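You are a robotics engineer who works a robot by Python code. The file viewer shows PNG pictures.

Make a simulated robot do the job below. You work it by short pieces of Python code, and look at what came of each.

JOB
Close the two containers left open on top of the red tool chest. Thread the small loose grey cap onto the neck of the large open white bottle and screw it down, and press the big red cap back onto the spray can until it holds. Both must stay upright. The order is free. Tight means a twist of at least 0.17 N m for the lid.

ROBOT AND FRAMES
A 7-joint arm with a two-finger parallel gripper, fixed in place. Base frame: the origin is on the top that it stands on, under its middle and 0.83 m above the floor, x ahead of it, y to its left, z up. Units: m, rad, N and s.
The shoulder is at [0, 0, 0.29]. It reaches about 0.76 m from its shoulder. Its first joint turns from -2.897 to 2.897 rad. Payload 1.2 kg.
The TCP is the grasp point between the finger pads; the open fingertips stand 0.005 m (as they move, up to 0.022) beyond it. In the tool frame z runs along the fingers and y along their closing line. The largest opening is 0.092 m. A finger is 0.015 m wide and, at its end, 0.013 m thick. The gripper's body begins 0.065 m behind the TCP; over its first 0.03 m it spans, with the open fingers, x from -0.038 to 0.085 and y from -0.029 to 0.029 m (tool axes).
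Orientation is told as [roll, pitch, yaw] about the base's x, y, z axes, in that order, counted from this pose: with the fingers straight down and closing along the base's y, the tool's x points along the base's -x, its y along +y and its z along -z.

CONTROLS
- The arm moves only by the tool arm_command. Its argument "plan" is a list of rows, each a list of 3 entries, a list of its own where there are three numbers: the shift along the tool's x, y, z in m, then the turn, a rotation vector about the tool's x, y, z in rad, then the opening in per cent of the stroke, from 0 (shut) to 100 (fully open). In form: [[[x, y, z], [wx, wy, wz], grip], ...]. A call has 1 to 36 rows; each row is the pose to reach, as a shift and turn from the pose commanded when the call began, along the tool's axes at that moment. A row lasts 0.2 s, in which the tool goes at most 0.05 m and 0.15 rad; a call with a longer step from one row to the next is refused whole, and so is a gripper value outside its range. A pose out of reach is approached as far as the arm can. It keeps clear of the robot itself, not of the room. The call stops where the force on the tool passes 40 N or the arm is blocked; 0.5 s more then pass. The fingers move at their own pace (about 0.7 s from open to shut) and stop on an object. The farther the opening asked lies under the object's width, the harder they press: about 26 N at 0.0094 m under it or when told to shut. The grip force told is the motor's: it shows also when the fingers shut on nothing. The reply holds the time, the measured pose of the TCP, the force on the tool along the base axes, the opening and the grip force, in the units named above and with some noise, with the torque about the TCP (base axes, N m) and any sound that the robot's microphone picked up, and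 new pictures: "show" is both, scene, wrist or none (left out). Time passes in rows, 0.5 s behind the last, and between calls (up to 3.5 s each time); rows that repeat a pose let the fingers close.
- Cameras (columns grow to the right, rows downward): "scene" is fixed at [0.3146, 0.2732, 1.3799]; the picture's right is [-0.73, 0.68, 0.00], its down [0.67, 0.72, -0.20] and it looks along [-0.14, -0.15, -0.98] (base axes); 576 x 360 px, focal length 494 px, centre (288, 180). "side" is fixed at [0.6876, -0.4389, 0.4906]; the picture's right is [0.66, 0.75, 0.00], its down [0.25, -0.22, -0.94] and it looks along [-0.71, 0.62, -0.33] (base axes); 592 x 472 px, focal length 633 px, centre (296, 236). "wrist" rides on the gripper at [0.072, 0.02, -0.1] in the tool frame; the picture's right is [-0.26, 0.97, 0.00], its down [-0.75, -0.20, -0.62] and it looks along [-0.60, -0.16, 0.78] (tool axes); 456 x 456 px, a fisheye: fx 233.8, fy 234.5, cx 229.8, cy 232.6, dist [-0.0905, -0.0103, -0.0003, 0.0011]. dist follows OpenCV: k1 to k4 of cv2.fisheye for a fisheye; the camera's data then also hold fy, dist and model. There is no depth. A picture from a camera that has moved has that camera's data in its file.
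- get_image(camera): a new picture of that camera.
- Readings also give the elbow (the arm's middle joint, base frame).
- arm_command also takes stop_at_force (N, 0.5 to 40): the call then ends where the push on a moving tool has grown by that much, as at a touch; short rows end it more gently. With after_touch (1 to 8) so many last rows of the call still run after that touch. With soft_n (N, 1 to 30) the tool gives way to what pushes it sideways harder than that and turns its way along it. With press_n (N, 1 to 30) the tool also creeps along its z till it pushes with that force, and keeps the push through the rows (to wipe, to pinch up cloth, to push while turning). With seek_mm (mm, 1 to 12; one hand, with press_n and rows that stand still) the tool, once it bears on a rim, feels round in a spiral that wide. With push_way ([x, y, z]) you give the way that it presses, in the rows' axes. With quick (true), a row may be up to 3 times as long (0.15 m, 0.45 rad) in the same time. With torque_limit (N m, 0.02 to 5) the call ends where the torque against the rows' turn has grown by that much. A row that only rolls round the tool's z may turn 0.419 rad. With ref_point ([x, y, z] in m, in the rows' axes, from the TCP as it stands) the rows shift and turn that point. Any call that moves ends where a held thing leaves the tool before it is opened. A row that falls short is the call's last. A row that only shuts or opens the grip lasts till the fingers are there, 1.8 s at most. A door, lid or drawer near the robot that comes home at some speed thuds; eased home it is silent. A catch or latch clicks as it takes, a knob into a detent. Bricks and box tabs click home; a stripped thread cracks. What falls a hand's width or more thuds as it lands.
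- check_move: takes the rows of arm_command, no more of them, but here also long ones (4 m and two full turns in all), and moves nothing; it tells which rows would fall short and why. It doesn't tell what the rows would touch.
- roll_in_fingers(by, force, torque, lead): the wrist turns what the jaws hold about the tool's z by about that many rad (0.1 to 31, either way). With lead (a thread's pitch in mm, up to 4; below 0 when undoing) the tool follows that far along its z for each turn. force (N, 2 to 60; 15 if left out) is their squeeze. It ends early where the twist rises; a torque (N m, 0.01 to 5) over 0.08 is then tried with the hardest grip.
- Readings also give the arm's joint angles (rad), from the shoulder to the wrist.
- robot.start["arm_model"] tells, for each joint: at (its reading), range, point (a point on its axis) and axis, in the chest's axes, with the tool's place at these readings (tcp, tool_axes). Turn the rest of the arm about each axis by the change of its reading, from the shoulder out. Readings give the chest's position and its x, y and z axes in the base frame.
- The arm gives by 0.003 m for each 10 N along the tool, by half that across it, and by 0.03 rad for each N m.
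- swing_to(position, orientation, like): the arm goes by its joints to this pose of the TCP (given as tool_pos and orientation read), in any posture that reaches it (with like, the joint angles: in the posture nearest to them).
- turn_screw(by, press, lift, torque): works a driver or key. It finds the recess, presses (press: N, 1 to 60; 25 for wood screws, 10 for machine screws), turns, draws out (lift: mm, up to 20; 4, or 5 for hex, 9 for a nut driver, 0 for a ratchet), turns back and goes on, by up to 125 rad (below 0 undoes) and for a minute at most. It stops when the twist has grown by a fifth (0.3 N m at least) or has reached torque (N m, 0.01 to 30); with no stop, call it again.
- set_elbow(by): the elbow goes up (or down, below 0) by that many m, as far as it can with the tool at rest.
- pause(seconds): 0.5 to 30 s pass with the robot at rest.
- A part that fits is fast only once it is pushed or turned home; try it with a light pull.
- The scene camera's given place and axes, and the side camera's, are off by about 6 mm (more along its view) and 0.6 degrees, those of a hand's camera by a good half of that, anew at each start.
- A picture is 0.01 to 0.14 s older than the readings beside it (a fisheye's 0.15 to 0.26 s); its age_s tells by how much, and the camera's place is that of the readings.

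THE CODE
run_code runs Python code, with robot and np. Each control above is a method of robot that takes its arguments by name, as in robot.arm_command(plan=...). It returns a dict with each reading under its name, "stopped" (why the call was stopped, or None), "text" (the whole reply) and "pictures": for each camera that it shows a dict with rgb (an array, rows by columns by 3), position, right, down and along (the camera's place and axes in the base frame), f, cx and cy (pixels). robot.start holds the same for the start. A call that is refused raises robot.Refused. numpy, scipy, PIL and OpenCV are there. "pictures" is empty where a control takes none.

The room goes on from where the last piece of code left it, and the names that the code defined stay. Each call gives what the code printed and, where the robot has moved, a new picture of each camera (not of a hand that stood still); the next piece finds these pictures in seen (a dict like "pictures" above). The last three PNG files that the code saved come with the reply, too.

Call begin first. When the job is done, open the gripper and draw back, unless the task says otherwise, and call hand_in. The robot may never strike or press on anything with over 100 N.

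Request:
begin()

```text
The code runs in /workdir/runs/start0.
clock: 0.0
tool_pos: [0.201, 0.2562, 0.416]
orientation: [0.0, -0.001, -0.002]
ft_force: [-0.4, 0.1, -0.4]
wrist_torque: [0.05, 0.0, 0.0]
opening: 0.0918
finger_force: 0.1
joint angles: [-0.867, 0.094, 0.024, 1.454, -0.098, 1.593, 0.99]
elbow: [0.0365, 0.0439, 0.575]
chest position: [-0.0006, -0.0001, 0.2893]
chest axes: [[1.0, 0.0, 0.0], [0.0, 1.0, 0.0], [0.0, 0.0, 1.0]]
at 0 s; pictures: scene, wrist, side
```

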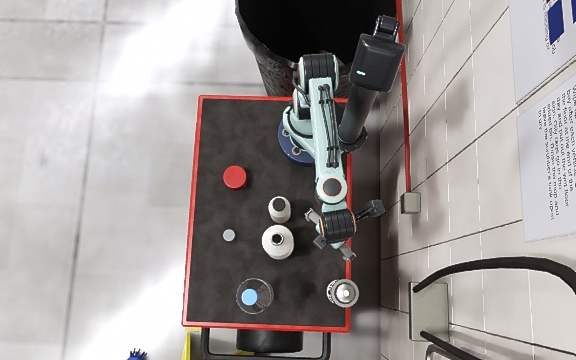

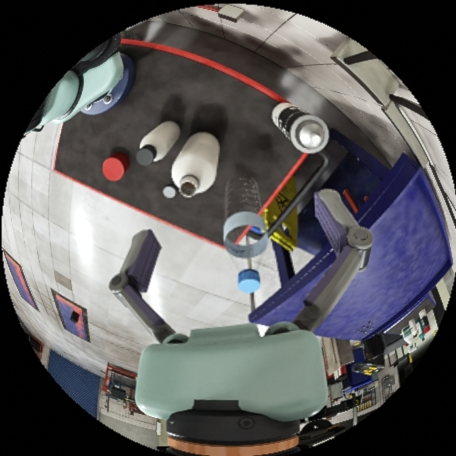

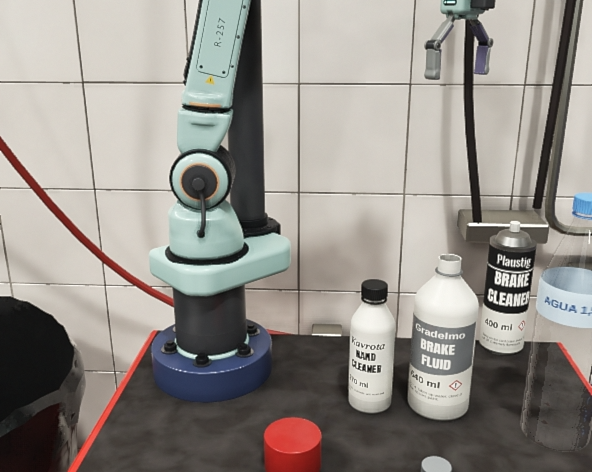

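```python
from PIL import Image
import cv2
s=robot.start
for k,v in s.items():
    if k!='pictures': print(k,':',v)
for c,p in s['pictures'].items():
    print(c,{k:v for k,v in p.items() if k!='rgb'})
P=s['pictures']
Image.fromarray(P['scene']['rgb']).crop((170,80,400,345)).resize((920,1060),Image.BICUBIC).save('scene.png')
Image.fromarray(P['side']['rgb']).crop((240,180,592,472)).resize((1408,1168),Image.BICUBIC).save('side.png')
Image.fromarray(P['wrist']['rgb']).resize((1140,1140),Image.BICUBIC).save('wrist.png')
```

```text
stopped : None
text : clock: 0.0
tool_pos: [0.201, 0.2562, 0.416]
orientation: [0.0, -0.001, -0.002]
ft_force: [-0.4, 0.1, -0.4]
wrist_torque: [0.05, 0.0, 0.0]
opening: 0.0918
finger_force: 0.1
joint angles: [-0.867, 0.094, 0.024, 1.454, -0.098, 1.593, 0.99]
elbow: [0.0365, 0.0439, 0.575]
chest position: [-0.0006, -0.0001, 0.2893]
chest axes: [[1.0, 0.0, 0.0], [0.0, 1.0, 0.0], [0.0, 0.0, 1.0]]
clock : 0.0
tool_pos : [0.201, 0.2562, 0.416]
orientation : [0.0, -0.001, -0.002]
ft_force : [-0.4, 0.1, -0.4]
wrist_torque : [0.05, 0.0, 0.0]
opening : 0.0918
finger_force : 0.1
joint angles : [-0.867, 0.094, 0.024, 1.454, -0.098, 1.593, 0.99]
elbow : [0.0365, 0.0439, 0.575]
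chest position : [-0.0006, -0.0001, 0.2893]
chest axes : [[1.0, 0.0, 0.0], [0.0, 1.0, 0.0], [0.0, 0.0, 1.0]]
arm_model : {'at': [-0.86708, 0.09338, 0.02478, 1.45403, -0.09791, 1.59418, 0.9896], 'range': [[-2.86234, 2.86234], [-1.46608, 2.05949], [-2.56563, 2.56563], [0.03491, 2.56563], [-1.46608, 1.46608], [-2.00713, 2.00713], [-3.00197, 3.00197]], 'point': [[0.0, 0.0, -0.1], [0.0, 0.0, 0.0], [0.0053, 0.0062, 0.0867], [0.0363, 0.0439, 0.286], [0.1715, 0.2113, 0.321], [0.2011, 0.2565, 0.3223], [0.2011, 0.2565, 0.2523]], 'axis': [[0.0, 0.0, -1.0], [-0.7625, 0.647, 0.0], [0.0604, 0.0712, 0.9956], [-0.7782, 0.628, 0.0023], [0.0129, 0.0196, -0.9997], [-0.8358, 0.549, 0.0], [0.0001, 0.0001, -1.0]], 'slides': [False, False, False, False, False, False, False], 'tcp': [0.2011, 0.2565, 0.1263], 'tool_axes': [[-1.0, -0.0001, -0.0001], [-0.0001, 1.0, 0.0001], [0.0001, 0.0001, -1.0]]}
scene {'position': array([0.3146, 0.2732, 1.3799]), 'right': array([-0.7322,  0.6811,  0.    ]), 'down': array([ 0.6669,  0.717 , -0.2026]), 'along': array([-0.138 , -0.1483, -0.9793]), 'f': 494.5, 'cx': 288.0, 'cy': 180.0, 'age_s': 0.039}
wrist {'position': array([0.1279, 0.2755, 0.5165]), 'right': array([2.612e-01, 9.653e-01, 9.000e-04]), 'down': array([ 0.7529, -0.2044,  0.6255]), 'along': array([ 0.6041, -0.1627, -0.7802]), 'f': 233.8, 'cx': 229.8, 'cy': 232.6, 'fy': 234.5, 'dist': array([-0.0905, -0.0103, -0.0003,  0.0011]), 'model': 'fisheye', 'age_s': 0.224}
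side {'position': array([ 0.6876, -0.4389,  0.4906]), 'right': array([0.6603, 0.751 , 0.    ]), 'down': array([ 0.2464, -0.2166, -0.9446]), 'along': array([-0.7095,  0.6237, -0.3281]), 'f': 632.6, 'cx': 296.0, 'cy': 236.0, 'age_s': 0.031}
at 0 s; pictures: scene.png, side.png, wrist.png
```

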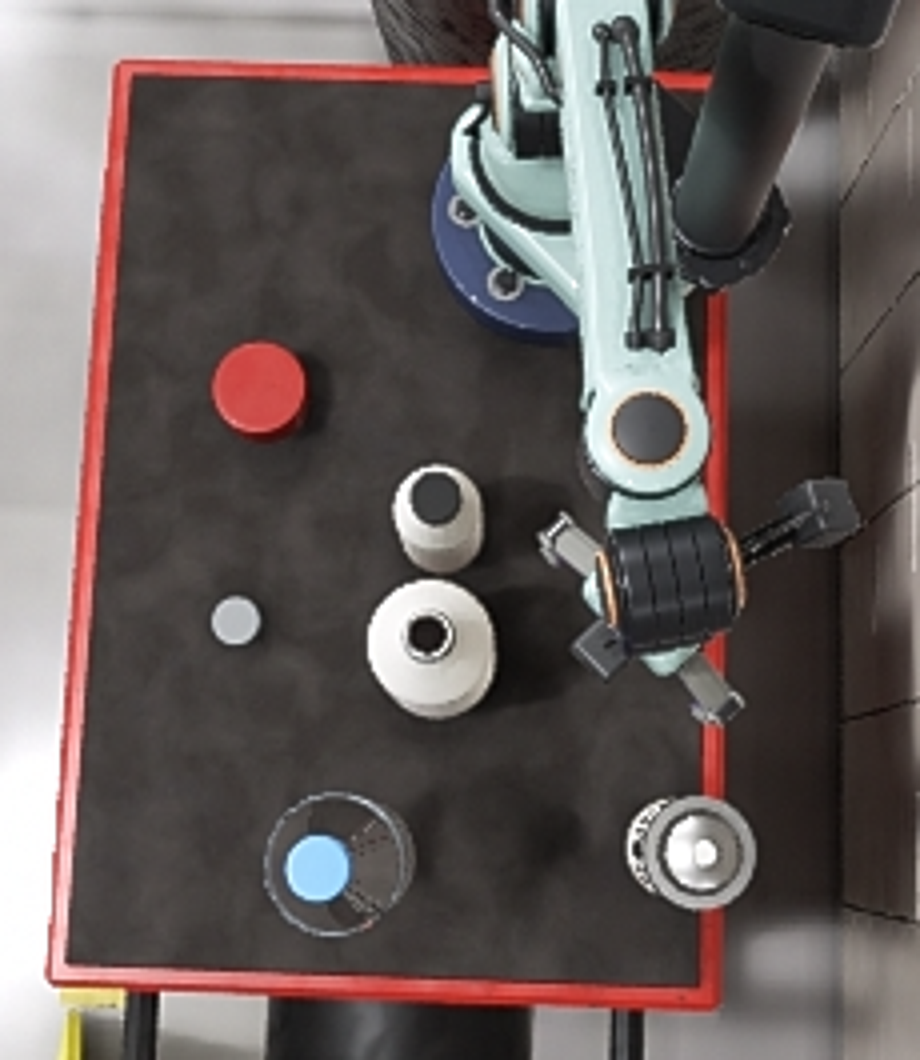

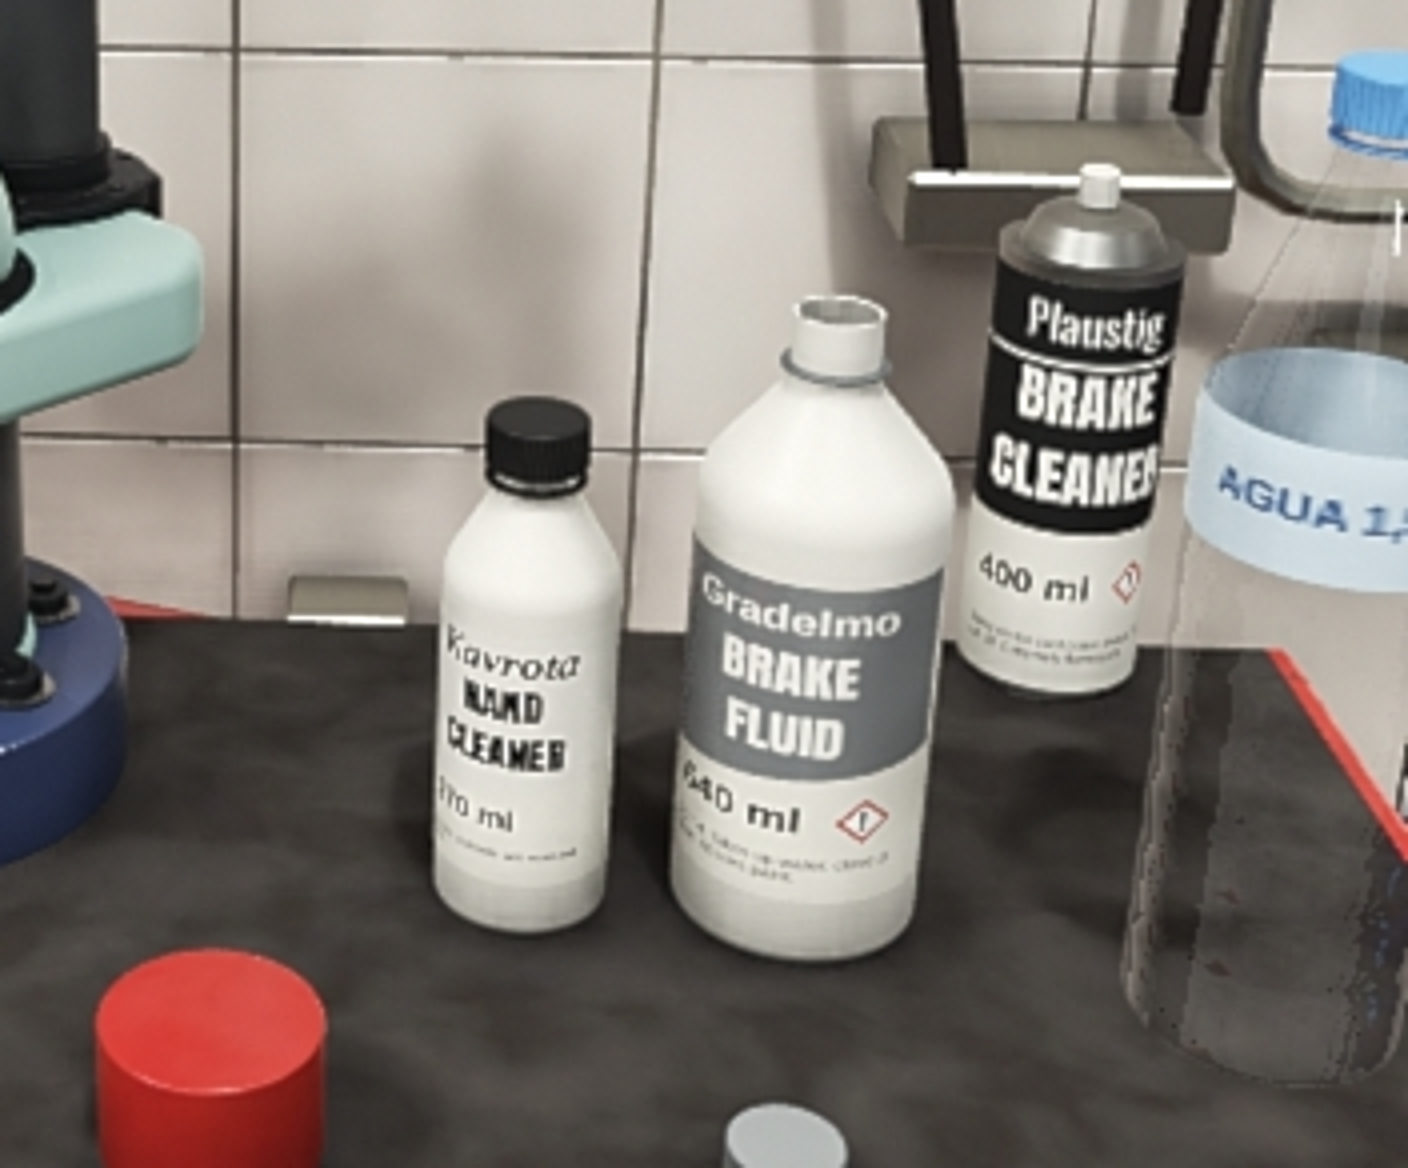

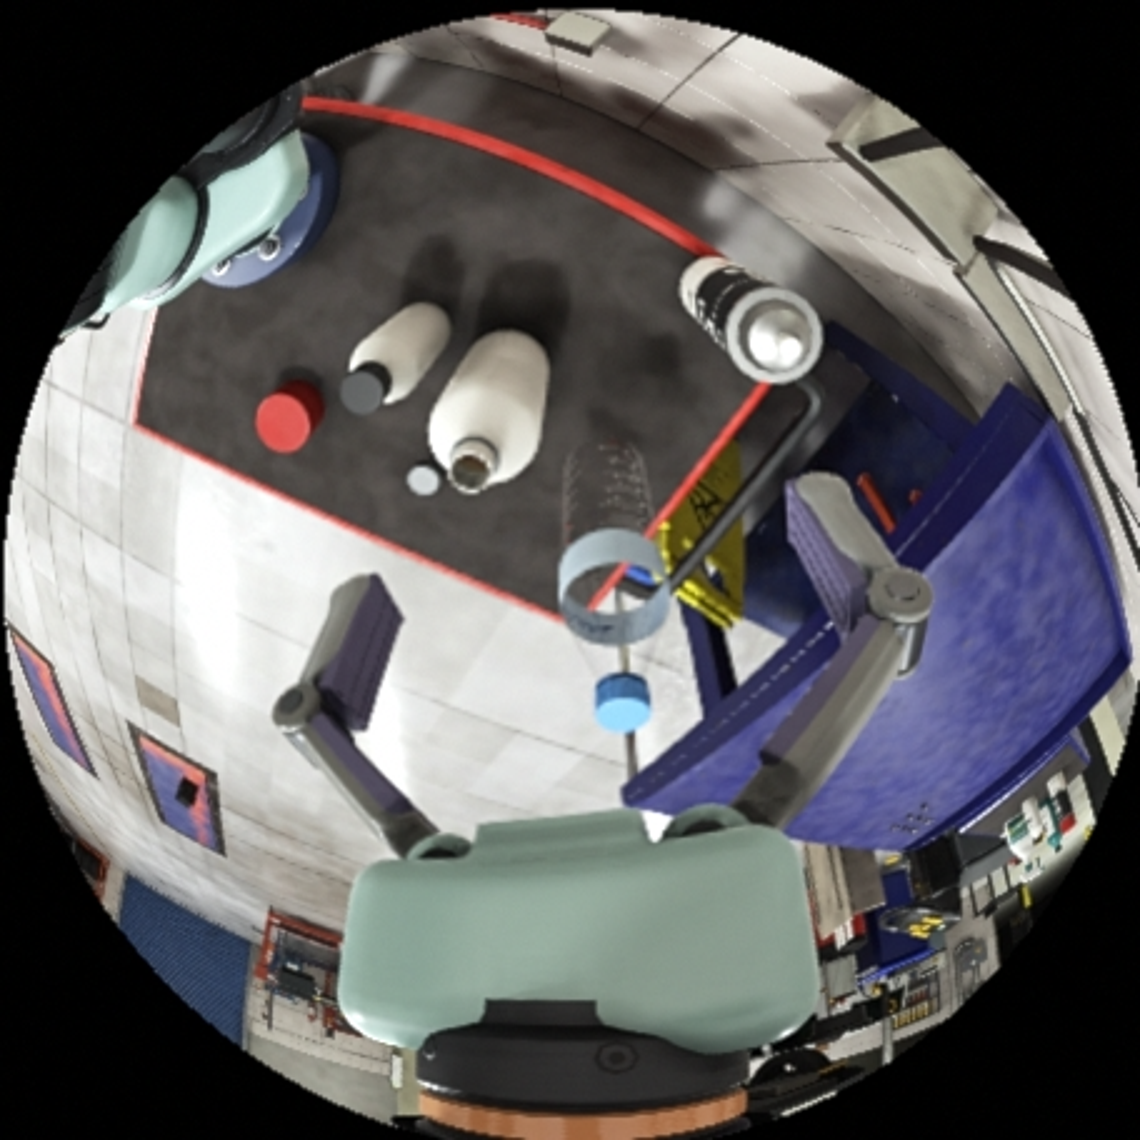

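```python
from scipy.spatial.transform import Rotation as Rot
from scipy.optimize import least_squares
np.set_printoptions(precision=4,suppress=True)
def ray(p,u,v):
    if p.get('model')=='fisheye':
        K=np.array([[p['f'],0,p['cx']],[0,p['fy'],p['cy']],[0,0,1]])
        xd=(u-p['cx'])/p['f']; yd=(v-p['cy'])/p['fy']; td=np.hypot(xd,yd); k=p['dist']; t=td
        for _ in range(30):
            f=t*(1+k[0]*t**2+k[1]*t**4+k[2]*t**6+k[3]*t**8)-td
            df=1+3*k[0]*t**2+5*k[1]*t**4+7*k[2]*t**6+9*k[3]*t**8
            t-=f/df
        d=np.array([np.sin(t)*xd/max(td,1e-9),np.sin(t)*yd/max(td,1e-9),np.cos(t)])
    else:
        d=np.array([(u-p['cx'])/p['f'],(v-p['cy'])/p['f'],1.])
    w=d[0]*p['right']+d[1]*p['down']+d[2]*p['along']
    return np.array(p['position']),w/np.linalg.norm(w)
def proj(p,X):
    X=np.atleast_2d(X)-p['position']
    x=X@p['right'];y=X@p['down'];z=X@p['along']
    if p.get('model')=='fisheye':
        r=np.hypot(x,y);t=np.arctan2(r,z);k=p['dist']
        td=t*(1+k[0]*t**2+k[1]*t**4+k[2]*t**6+k[3]*t**8)
        return np.c_[p['cx']+p['f']*td*x/r,p['cy']+p['fy']*td*y/r]
    return np.c_[p['cx']+p['f']*x/z,p['cy']+p['f']*y/z]
def tri(obs):
    A=np.zeros((3,3));b=np.zeros(3)
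    for p,u,v in obs:
        o,d=ray(p,u,v);M=np.eye(3)-np.outer(d,d);A+=M;b+=M@o
    X=np.linalg.solve(A,b)
    return X,[ (proj(p,X)[0]-[u,v]).round(1) for p,u,v in obs]
def onz(p,u,v,z):
    o,d=ray(p,u,v);return o+d*(z-o[2])/d[2]
sc=lambda u,v:(P['scene'],170+u/4,80+v/4)
sd=lambda u,v:(P['side'],240+u/4,180+v/4)
wr=lambda u,v:(P['wrist'],u/2.5,v/2.5)
print('neck',tri([sc(428,635),sd(841,311),wr(470,472)]))
print('nozzle',tri([sc(706,852),sd(1101,170),wr(789,348)]))
print('red',tri([sc(259,387),sd(211,1021),wr(283,423)]))
print('grey',tri([sc(235,620),sd(786,1138),wr(423,481)]))
print('black',tri([sc(435,497),sd(538,417),wr(361,392)]))
print('blue',tri([sc(317,868),sd(1385,68),wr(622,714)]))
for c in [(115,62),(48,985),(720,1008)]: print(onz(*sc(*c),0))
```

```text
neck (array([0.2669, 0.1788, 0.2124]), [array([-1.5, -0.5]), array([-2.3, -1.1]), array([ 3.1, -0.7])])
nozzle (array([0.2356, 0.3801, 0.2052]), [array([-2.1,  0.1]), array([-2.8,  0.4]), array([ 3.4, -0.4])])
red (array([ 0.2296, -0.0408,  0.0417]), [array([-1.5, -0.6]), array([ 0.2, -1.8]), array([ 1.1, -1.2])])
grey (array([0.3497, 0.0648, 0.0182]), [array([-1.7, -0.5]), array([-2.1, -2. ]), array([ 1.8, -0.9])])
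black (array([0.204 , 0.1162, 0.1748]), [array([-1.3, -0.8]), array([-0.7, -1.3]), array([ 2.3, -1.1])])
blue (array([0.3959, 0.2363, 0.3045]), [array([-1.2, -1. ]), array([-1.6,  0.1]), array([ 2.8, -0.1])])
[ 0.1396 -0.302   0.    ]
[ 0.6017  0.164  -0.    ]
[0.2817 0.4818 0.    ]
at 0 s; pictures: none, as the robot has not moved
```

```python
R0=np.diag([-1.,1,-1])
def Rof(o): return Rot.from_euler('xyz',o).as_matrix()@R0
last=dict(robot.start); GR=100
def upd(r):
    global last
    last=r; return r
def pose(r=None):
    r=r or last
    return np.array(r['tool_pos']),Rof(r['orientation'])
def brief(r=None):
    r=r or last
    print({k:r.get(k) for k in ['clock','tool_pos','orientation','ft_force','wrist_torque','opening','finger_force','joint angles','stopped']})
    extra=[l for l in r['text'].split('\n') if l.split(':')[0] not in ['clock','tool_pos','orientation','ft_force','wrist_torque','opening','finger_force','joint angles','elbow','chest position','chest axes']]
    if extra: print('   >>',extra)
def rows_to(pos,ori=None,grip=None,step=0.03,astep=0.1,hold=0,ease=True):
    g=GR if grip is None else grip
    p,R=pose()
    d=R.T@(np.array(pos)-p)
    w=np.zeros(3) if ori is None else Rot.from_matrix(R.T@Rof(ori)).as_rotvec()
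    n=max(1,int(np.ceil(max(np.linalg.norm(d)/step,np.linalg.norm(w)/astep)*(1.3 if ease else 1))))
    n=min(n,36-hold)
    t=np.arange(1,n+1)/n
    if ease: t=0.5*t+0.5*(0.5-0.5*np.cos(np.pi*t))
    rows=[[list(map(float,d*a)),list(map(float,w*a)),g] for a in t]
    return rows+[rows[-1]]*hold
def go(pos,ori=None,grip=None,step=0.03,astep=0.1,hold=0,ease=True,q=False,**kw):
    global GR
    rows=rows_to(pos,ori,grip,step,astep,hold,ease)
    if grip is not None: GR=grip
    r=upd(robot.arm_command(plan=rows,**kw))
    if not q or r['stopped']: brief(r)
    return r
def chk(pos,ori=None):
    print(robot.check_move(plan=rows_to(pos,ori))['text'])
def grip(g,n=1,**kw):
    global GR
    GR=g
    r=upd(robot.arm_command(plan=[[[0,0,0],[0,0,0],g]]*n,**kw));brief(r);return r
def still(t=0.6,q=False):
    r=upd(robot.pause(seconds=t))
    if not q: brief(r)
    return r
views=[]
def snap(cam='wrist'):
    r=robot.get_image(camera=cam)
    p=r['pictures'][cam]
    return p
def view():
    still(0.5,q=True)
    p=snap('wrist'); p['tcp'],p['R']=pose(); views.append(p); return p
def save(p,name,box=None,k=2.5):
    im=Image.fromarray(p['rgb'])
    if box: im=im.crop(box)
    im.resize((int(im.width*k),int(im.height*k)),Image.BICUBIC).save(name)
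p=view()
print({k:v for k,v in p.items() if k!='rgb'})
chk([0.28,0.05,0.40],[0,0,0])
```

```text
{'position': array([0.1279, 0.2755, 0.5165]), 'right': array([0.261 , 0.9654, 0.001 ]), 'down': array([ 0.753 , -0.2043,  0.6255]), 'along': array([ 0.6041, -0.1625, -0.7802]), 'f': 233.8, 'cx': 229.8, 'cy': 232.6, 'fy': 234.5, 'dist': array([-0.0905, -0.0103, -0.0003,  0.0011]), 'model': 'fisheye', 'age_s': 0.201, 'tcp': array([0.201 , 0.2562, 0.416 ]), 'R': array([[-1.   ,  0.002,  0.001],
       [ 0.002,  1.   , -0.   ],
       [-0.001,  0.   , -1.   ]])}
every row is in reach
at 1 s; pictures: scene, wrist, side
```

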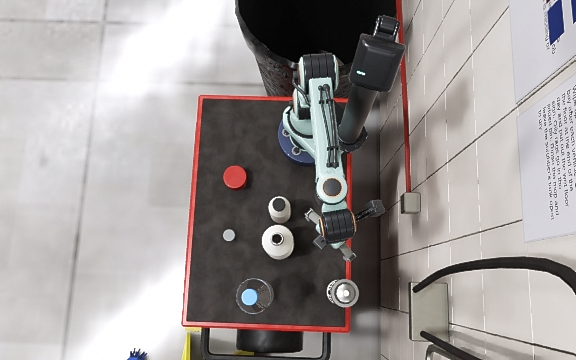

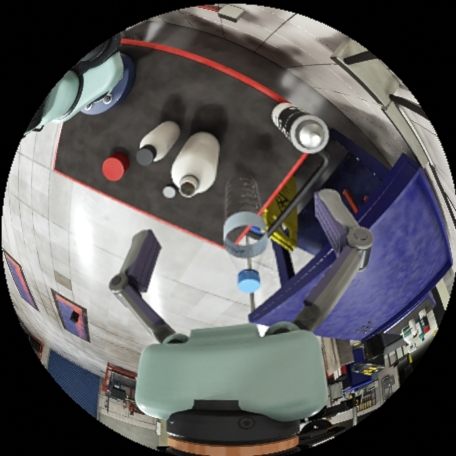

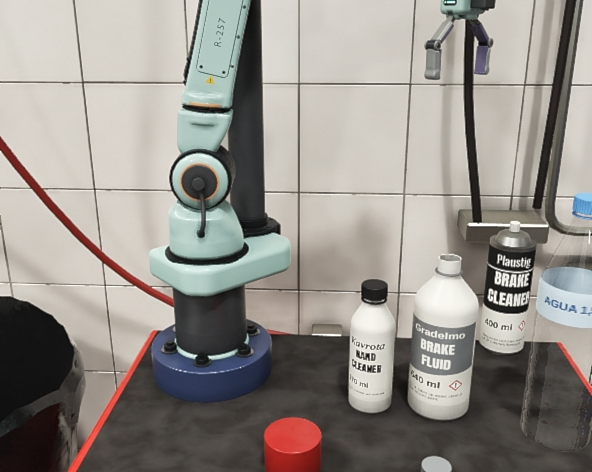

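```python
go([0.267,0.179,0.40],[0,0,0]); view()
go([0.267,0.179,0.29],[0,0,0]); p=view(); brief()
save(p,'w.png')
```

```text
{'clock': 2.1, 'tool_pos': [0.2653, 0.1791, 0.4], 'orientation': [0.001, -0.001, -0.002], 'ft_force': [-0.3, 0.4, -0.2], 'wrist_torque': [0.0, -0.04, 0.02], 'opening': 0.0918, 'finger_force': 0.1, 'joint angles': [-0.66, 0.072, -0.113, 1.539, -0.22, 1.529, 0.766], 'stopped': None}
   >> ["joints allow a turn about the tool's z of: [3.665, -4.887]"]
{'clock': 4.1, 'tool_pos': [0.2682, 0.1794, 0.2889], 'orientation': [0.0, -0.001, -0.002], 'ft_force': [0.3, 0.7, -0.3], 'wrist_torque': [0.02, -0.02, 0.03], 'opening': 0.0918, 'finger_force': 0.0, 'joint angles': [-0.787, 0.126, -0.225, 1.892, -0.065, 1.124, 0.621], 'stopped': None}
   >> ["joints allow a turn about the tool's z of: [2.443, -3.665]"]
{'clock': 4.6, 'tool_pos': [0.268, 0.1794, 0.2889], 'orientation': [0.0, -0.001, -0.002], 'ft_force': [0.0, 0.7, -0.7], 'wrist_torque': [-0.02, -0.02, 0.0], 'opening': 0.0918, 'finger_force': 0.0, 'joint angles': [-0.787, 0.126, -0.225, 1.894, -0.065, 1.124, 0.621], 'stopped': None}
   >> ['mean force: [0.05, 0.23, -0.09]']
at 5 s; pictures: scene, wrist, side, w.png
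```

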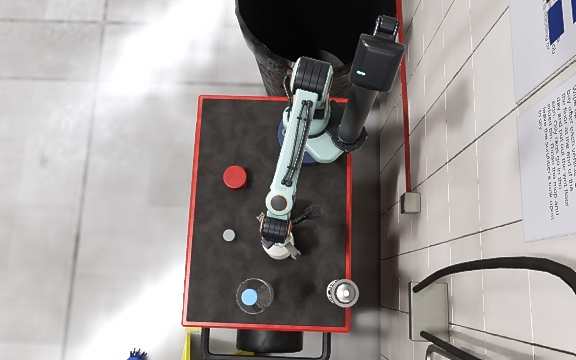

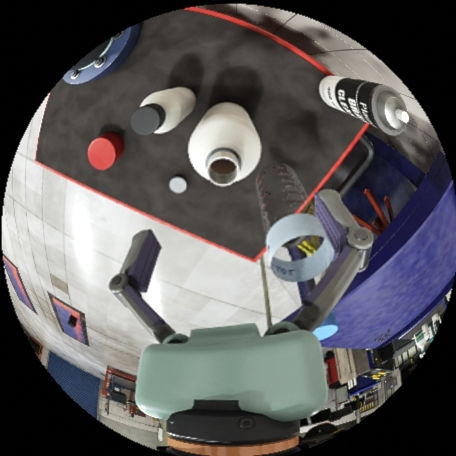

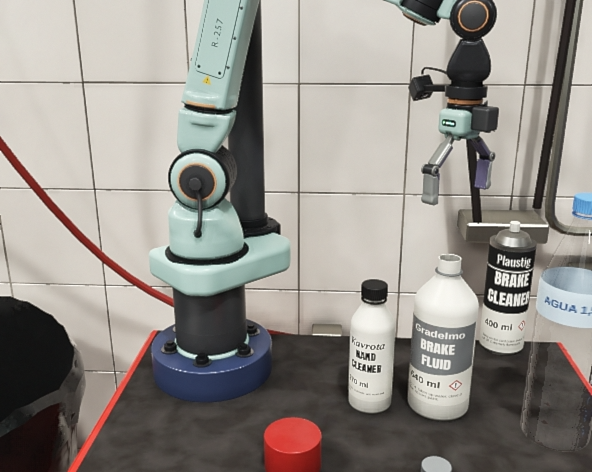

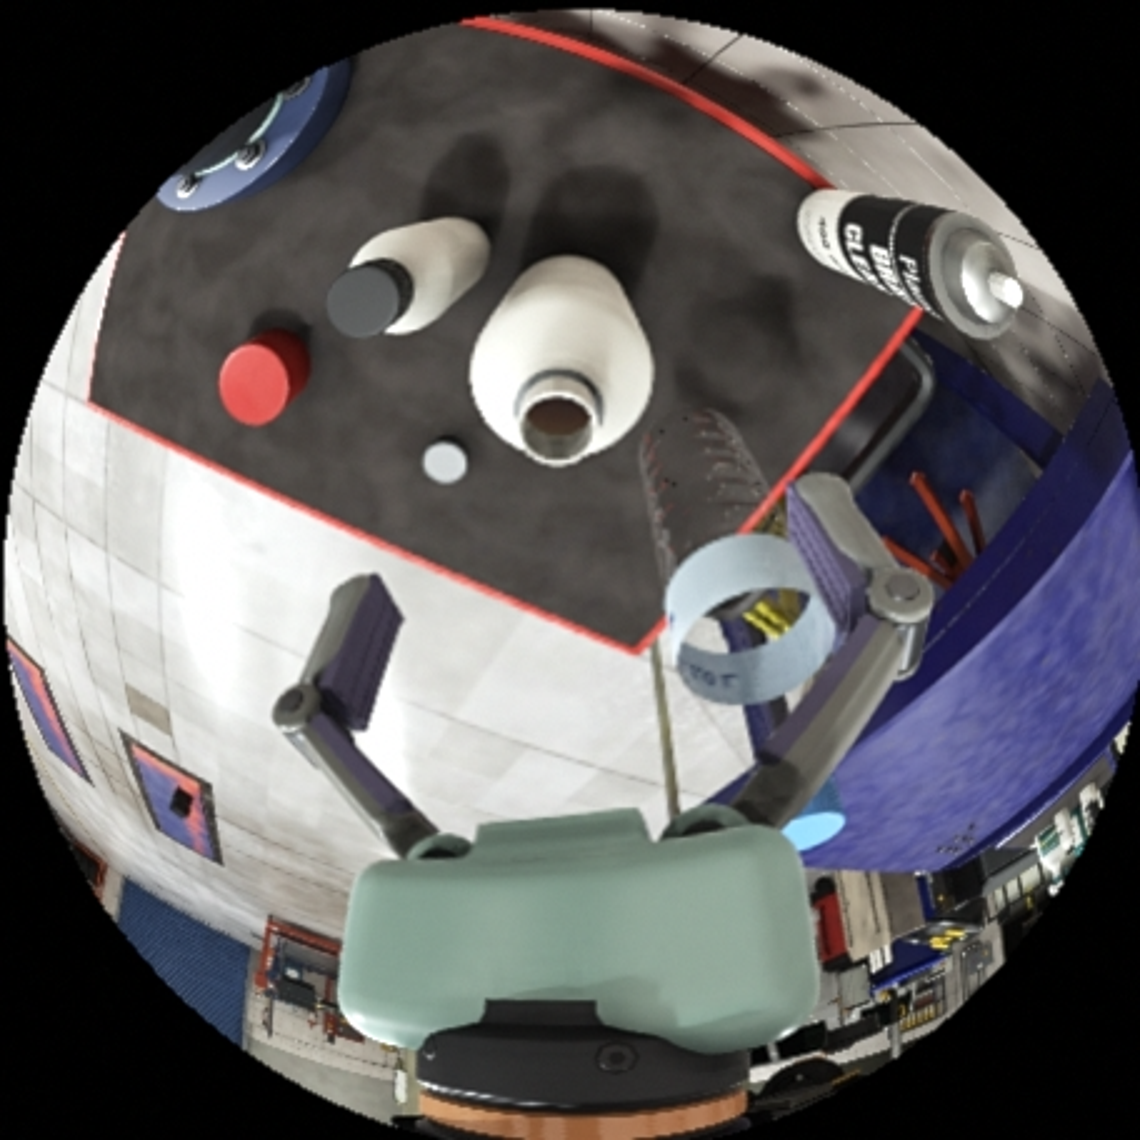

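```python
for yaw in [-1.5,0,1.5,3.0]:
    go([0.267,0.179,0.29],[0,0,yaw],astep=0.11); 
    if yaw!=0: view()
ims=[Image.fromarray(v['rgb']).resize((912,912),Image.BICUBIC) for v in views[-3:]]
for i,im in enumerate(ims): im.save(f'v{i}.png')
```

```text
{'clock': 8.6, 'tool_pos': [0.2678, 0.1787, 0.2912], 'orientation': [-0.002, -0.001, -1.489], 'ft_force': [-0.3, 0.3, 0.1], 'wrist_torque': [0.0, -0.02, 0.01], 'opening': 0.0918, 'finger_force': 0.1, 'joint angles': [-0.654, 0.122, -0.075, 1.887, -0.023, 1.136, 2.093], 'stopped': None}
   >> ["joints allow a turn about the tool's z of: [0.873, -5.236]"]
{'clock': 13.2, 'tool_pos': [0.2674, 0.1792, 0.2908], 'orientation': [0.0, -0.004, -0.009], 'ft_force': [0.9, 0.3, 0.0], 'wrist_torque': [0.03, 0.04, -0.02], 'opening': 0.0918, 'finger_force': 0.0, 'joint angles': [-0.726, 0.12, -0.152, 1.89, -0.042, 1.131, 0.62], 'stopped': None}
   >> ["joints allow a turn about the tool's z of: [2.443, -3.665]"]
{'clock': 17.3, 'tool_pos': [0.2676, 0.1787, 0.2887], 'orientation': [0.003, -0.001, 1.502], 'ft_force': [-0.2, 0.0, 0.1], 'wrist_torque': [-0.01, 0.0, 0.02], 'opening': 0.0918, 'finger_force': 0.1, 'joint angles': [-0.922, 0.131, -0.389, 1.894, -0.124, 1.126, -0.852], 'stopped': None}
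   >> ["joints allow a turn about the tool's z of: [3.84, -2.443]"]
{'clock': 21.9, 'tool_pos': [0.2658, 0.1807, 0.2914], 'orientation': [0.001, -0.002, 3.002], 'ft_force': [0.4, -0.8, -0.2], 'wrist_torque': [0.0, 0.02, -0.04], 'opening': 0.0918, 'finger_force': 0.1, 'joint angles': [-1.005, 0.133, -0.478, 1.89, -0.147, 1.129, -2.337], 'stopped': None}
   >> ["joints allow a turn about the tool's z of: [5.411, -0.698]"]
at 22 s; pictures: scene, wrist, side, v0.png, v1.png, v2.png
```

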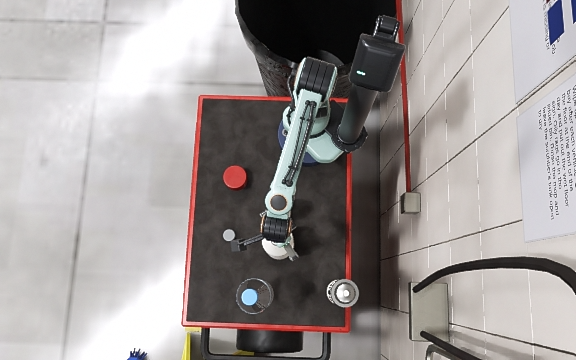

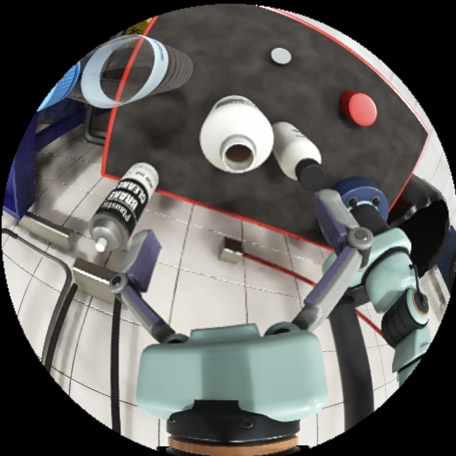

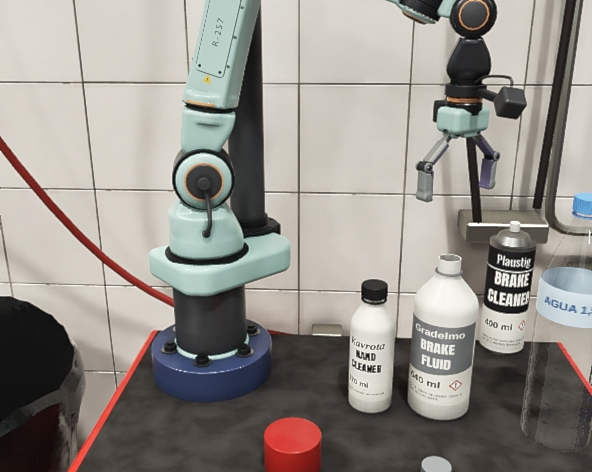

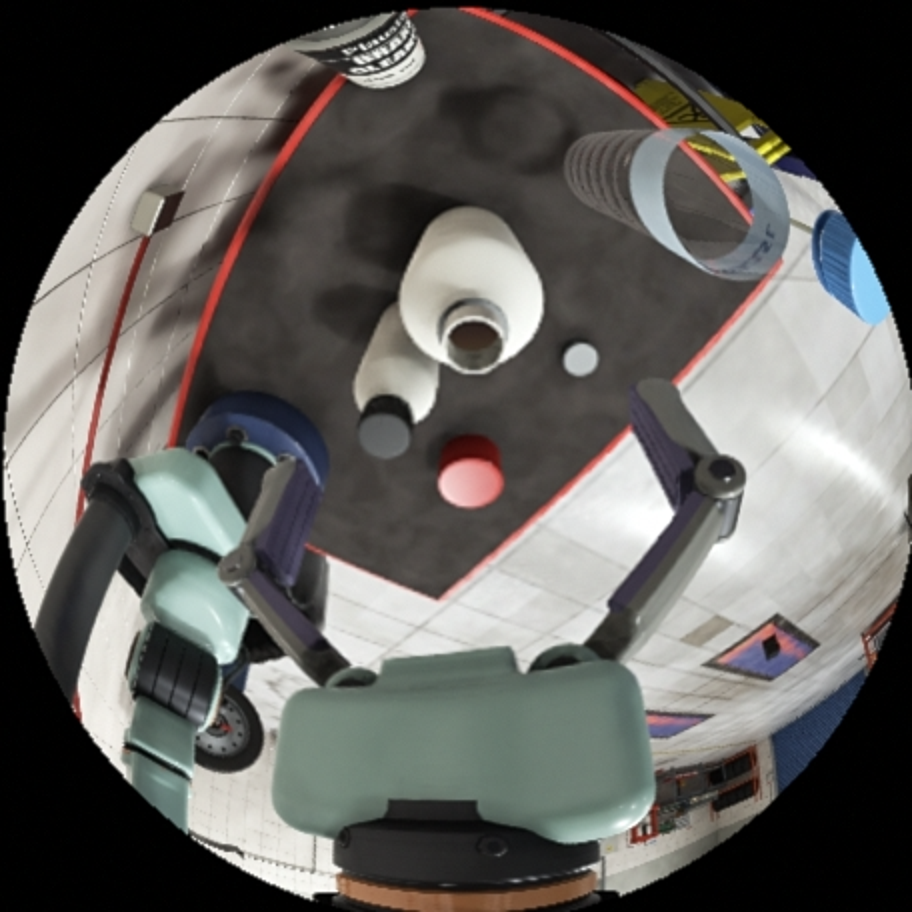

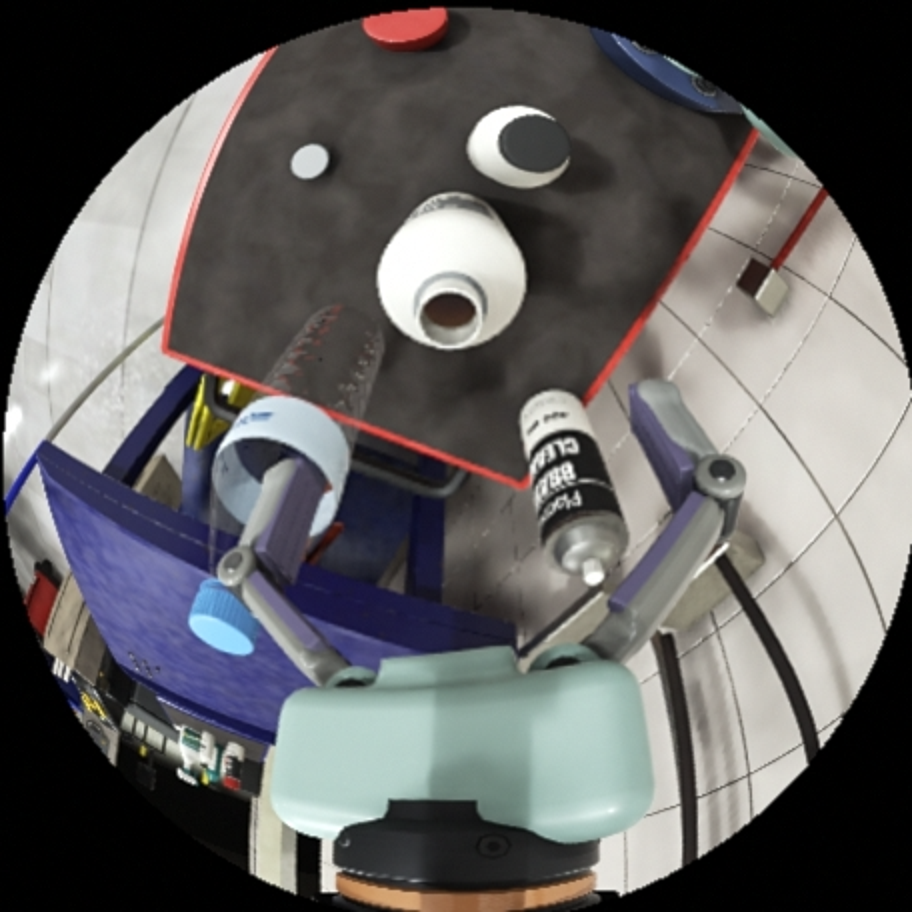

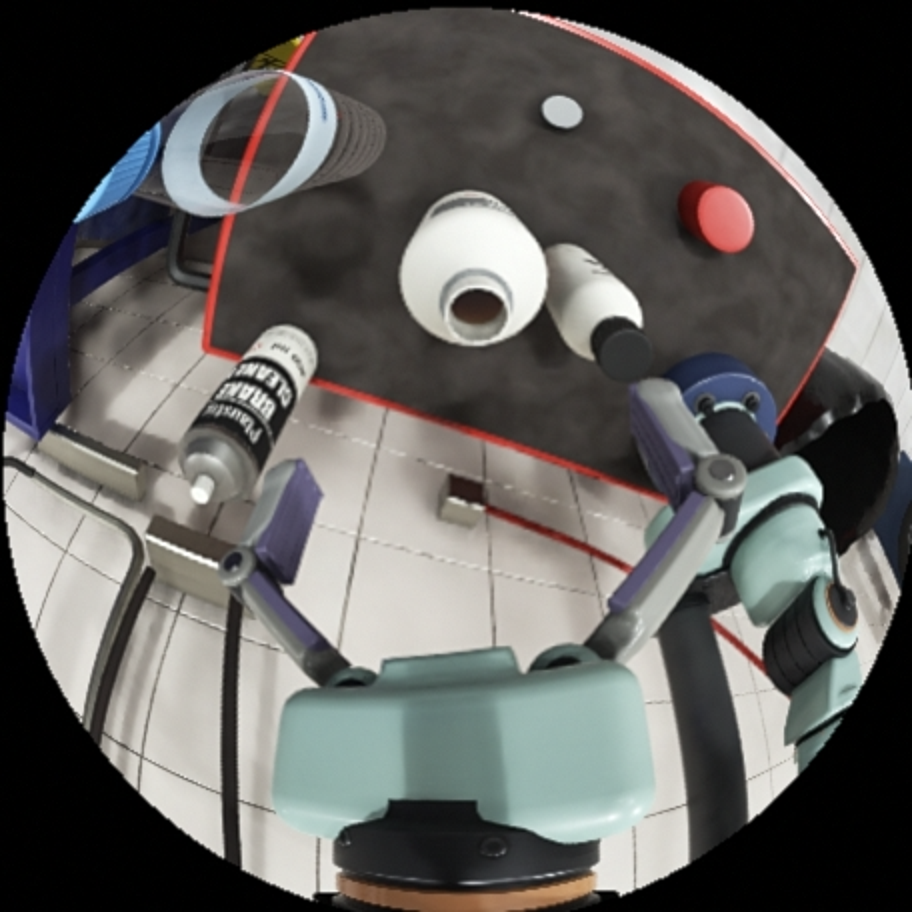

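```python
from PIL import ImageDraw
CAL=np.zeros(6)
def cal(p,c=None):
    c=CAL if c is None else c
    if p.get('model')!='fisheye': return p
    q=dict(p); M=np.c_[p['right'],p['down'],p['along']]
    U,_,Vt=np.linalg.svd(M); M=U@Vt
    q['position']=p['position']+M@c[:3]
    M2=M@Rot.from_rotvec(c[3:6]).as_matrix()
    q['right'],q['down'],q['along']=M2.T
    return q
def ortho(p,C,half=0.03,n=240,c=None):
    p=cal(p,c)
    a=(np.arange(n)+0.5)/n*2*half-half
    X,Y=np.meshgrid(C[0]+a,C[1]-a)
    uv=proj(p,np.c_[X.ravel(),Y.ravel(),np.full(X.size,C[2])]).astype(np.float32)-PIXOFF
    return cv2.remap(p['rgb'],uv[:,0].reshape(n,n),uv[:,1].reshape(n,n),cv2.INTER_CUBIC)
PIXOFF=np.float32(0.5)
def sheet(items,name,n=240):
    # items: rows of (p,C,half,radii)
    W=max(len(r) for r in items)
    im=Image.new('RGB',(W*n,len(items)*n))
    for i,row in enumerate(items):
        for j,(p,C,half,radii) in enumerate(row):
            t=Image.fromarray(ortho(p,C,half,n));d=ImageDraw.Draw(t)
            d.line([(n/2-5,n/2),(n/2+5,n/2)],fill=(0,255,0));d.line([(n/2,n/2-5),(n/2,n/2+5)],fill=(0,255,0))
            for r in radii:
                for a in np.arange(0,6.28,0.2618):
                    x=n/2+r/half*n/2*np.cos(a);y=n/2+r/half*n/2*np.sin(a);d.ellipse([x-1,y-1,x+0.5,y+0.5],fill=(0,255,0))
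            im.paste(t,(j*n,i*n))
    im.save(name)
F={'neck':[np.array([0.2669,0.1788,0.2124]),0.014],'black':[np.array([0.204,0.1162,0.1748]),0.016],'grey':[np.array([0.3497,0.0648,0.0182]),0.016],'red':[np.array([0.2296,-0.0408,0.0417]),0.03],'noz':[np.array([0.2356,0.3801,0.2052]),0.006]}
sheet([[(v,C,max(0.03,r*1.6),[r]) for v in views] for C,r in F.values()],'s.png')
```

```text
at 22 s; pictures: s.png
```

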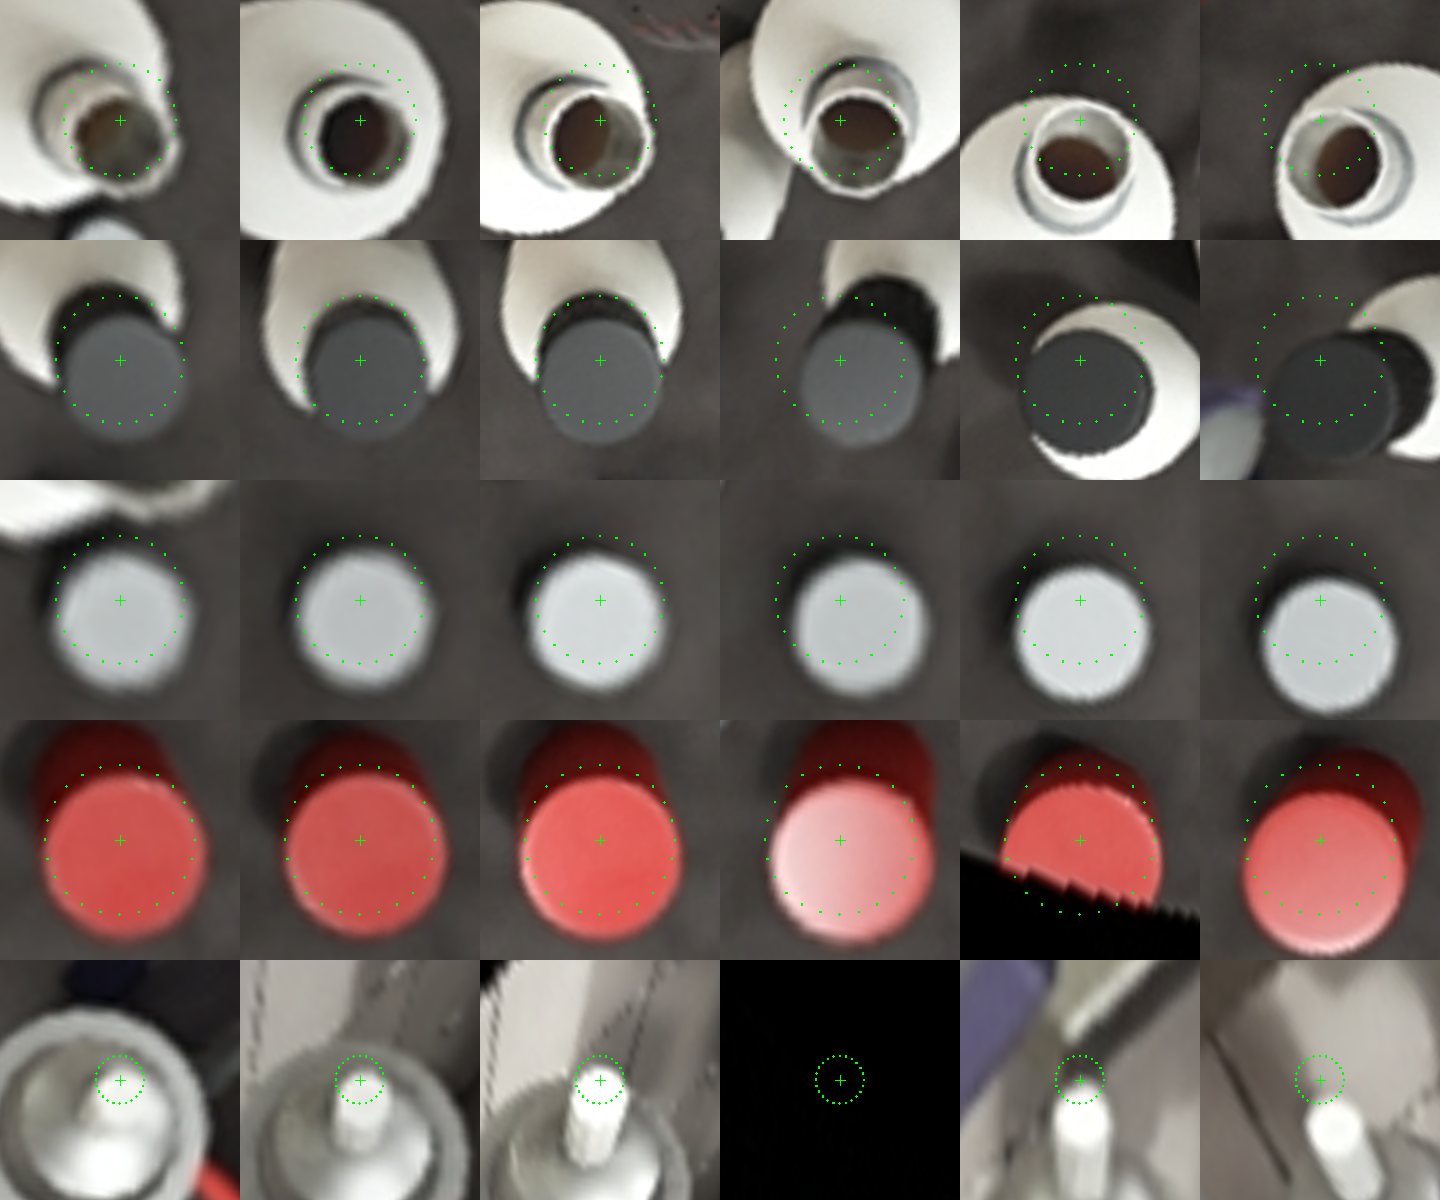

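```python
picks={'neck':{0:(126,143),1:(124,139),2:(120,143),3:(139,143),4:(123,152),5:(132,159)},
'black':{0:(124,138),1:(127,138),2:(120,142),3:(141,144),4:(124,152),5:(131,158)},
'grey':{0:(122,143),1:(123,140),2:(117,142),3:(140,147),4:(123,153),5:(129,165)},
'red':{0:(124,137),1:(125,135),2:(121,137),3:(132,140),5:(124,153)},
'noz':{1:(120,134),2:(121,130),4:(123,165),5:(134,166)}}
OBS=[]
for k,d in picks.items():
    C,r=F[k];half=max(0.03,r*1.6)
    for i,(u,v) in d.items():
        X=C+np.array([(u-120)/120*half,-(v-120)/120*half,0])
        OBS.append((k,i,proj(cal(views[i]),X)[0]))
def BA(OBS,F,prior=True):
    names=sorted(set(o[0] for o in OBS))
    def res(x):
        out=[]
        for k,i,uv in OBS:
            j=names.index(k)
            out+=list((proj(cal(views[i],x[:6]),x[6+3*j:9+3*j])[0]-uv)/0.3)
        out+=list(x[:3]/0.003)+list(x[3:6]/0.006)
        return np.array(out)
    x0=np.r_[CAL,np.concatenate([F[k][0] for k in names])]
    s=least_squares(res,x0,x_scale=0.001,loss='soft_l1')
    cov=np.linalg.inv(s.jac.T@s.jac);sd_=np.sqrt(np.diag(cov))
    print('cal',s.x[:6],sd_[:6],'rms px',np.sqrt(np.mean(s.fun[:-6]**2))*0.3)
    for j,k in enumerate(names):
        F[k][0]=s.x[6+3*j:9+3*j].copy(); print(k,F[k][0],sd_[6+3*j:9+3*j])
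    return s.x[:6].copy()
CAL=BA(OBS,F)
F['neck'][1]=0.0132;F['black'][1]=0.0155;F['grey'][1]=0.0165;F['red'][1]=0.0325
sheet([[(v,C,max(0.03,r*1.6),[r]) for v in views] for C,r in F.values()],'s.png')
```

```text
cal [-0.0013  0.0005  0.0004 -0.0049 -0.0006 -0.004 ] [0.0004 0.002  0.0024 0.0022 0.0023 0.0031] rms px 0.47397825273039884
black [0.2072 0.109  0.1762] [0.0005 0.0006 0.0034]
grey [0.3511 0.0584 0.0242] [0.0011 0.0013 0.0051]
neck [0.2694 0.1713 0.2129] [0.0002 0.0003 0.0034]
noz [0.2368 0.3744 0.2038] [0.0008 0.0012 0.0033]
red [ 0.2329 -0.0469  0.0482] [0.001  0.0019 0.0043]
at 22 s; pictures: s.png
```

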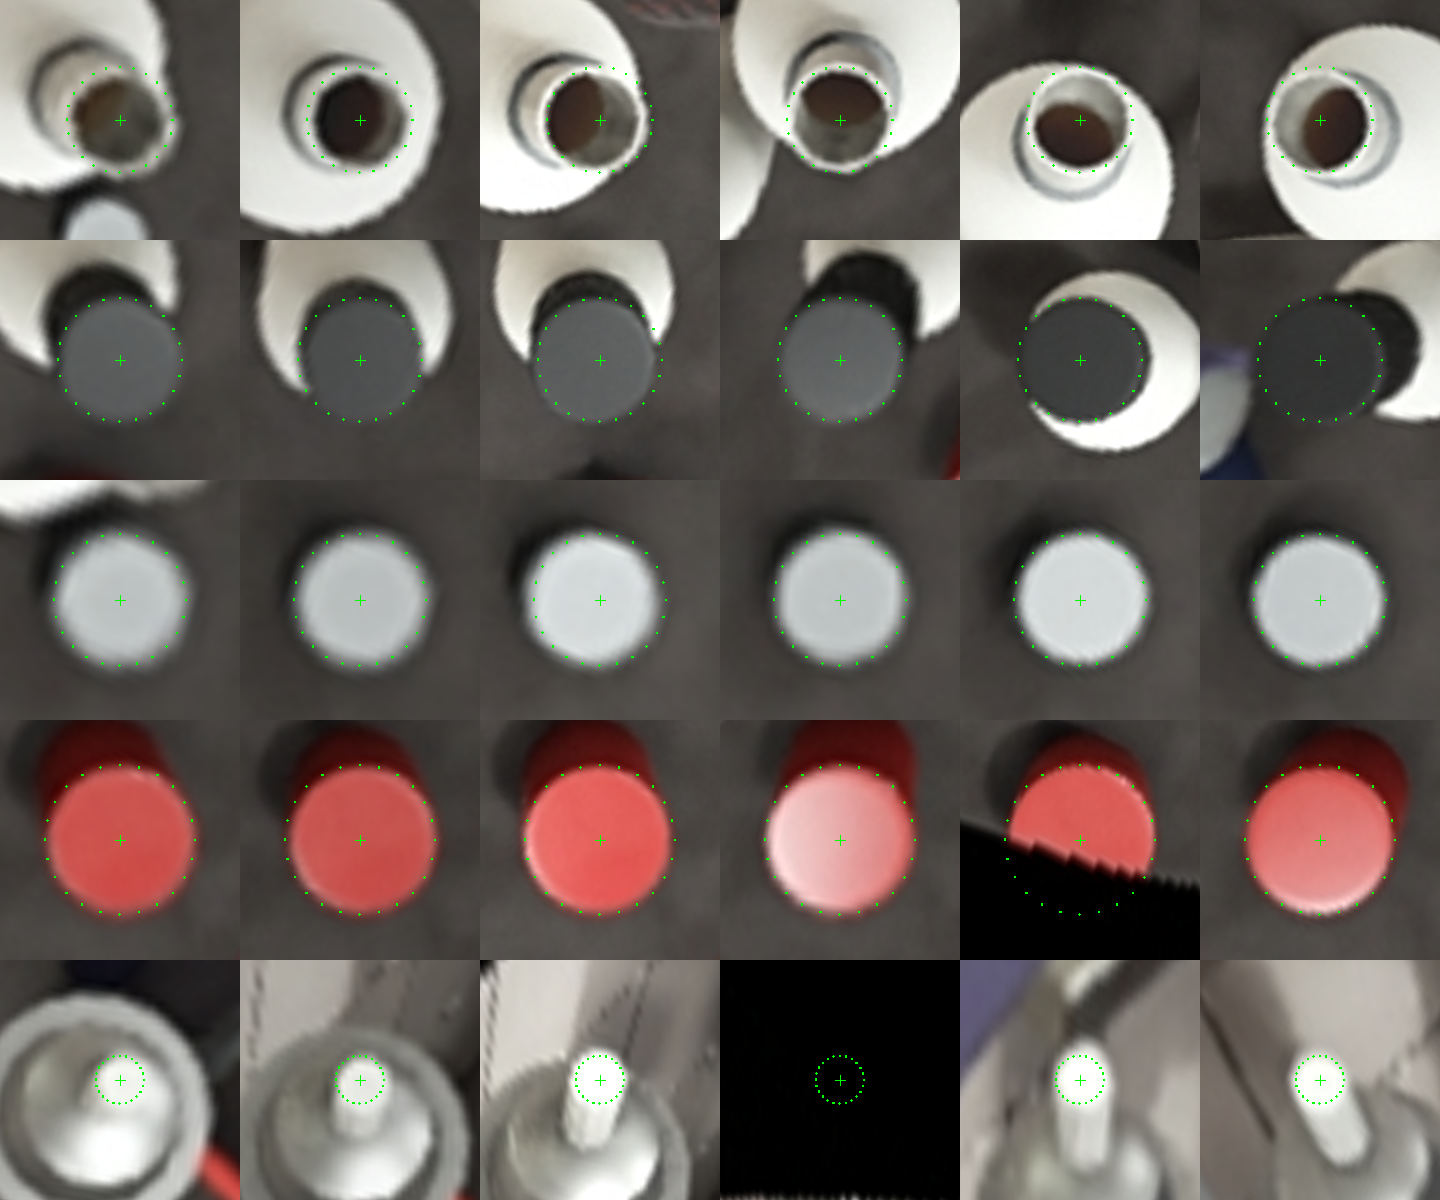

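```python
nrm=np.array([-0.707,0.707,0]);tg=np.array([0.707,0.707,0])
for uv in [(381,300),(382,200)]:
    X=onz(P['scene'],*uv,-0.83);print('wall foot',X,X@nrm)
X,e=tri([(P['scene'],411,283),(P['side'],467,225)]);print('fixture',X,e,X@nrm,X@tg)
X,e=tri([(P['scene'],413,340),(P['side'],548,226)]);print('fixture',X,e,X@nrm,X@tg)
X,e=tri([(P['scene'],405,194),(P['side'],313,334)]);print('box',X,e,X@nrm,X@tg)
print('can',F['noz'][0]@nrm,F['noz'][0]@tg)
Image.fromarray(P['scene']['rgb']).crop((320,180,576,360)).resize((1024,720),Image.BICUBIC).save('scene.png')
```

```text
wall foot [ 0.0699  0.6036 -0.83  ] 0.3773405781198321
wall foot [-0.2453  0.296  -0.83  ] 0.38270277289273935
fixture [0.0958 0.4791 0.1461] [array([0., 0.]), array([-0.1,  0. ])] 0.27103083331908673 0.4064604548398085
fixture [0.1906 0.5765 0.1468] [array([-0.4,  1.2]), array([-1.9, -0.2])] 0.2727968509656813 0.5423396894849007
box [-0.1258  0.3223 -0.1007] [array([ 0.1, -0.4]), array([0.5, 0.1])] 0.3167934856452175 0.1388963825824129
can 0.09729761658619387 0.43208565621415945
at 22 s; pictures: scene.png
```

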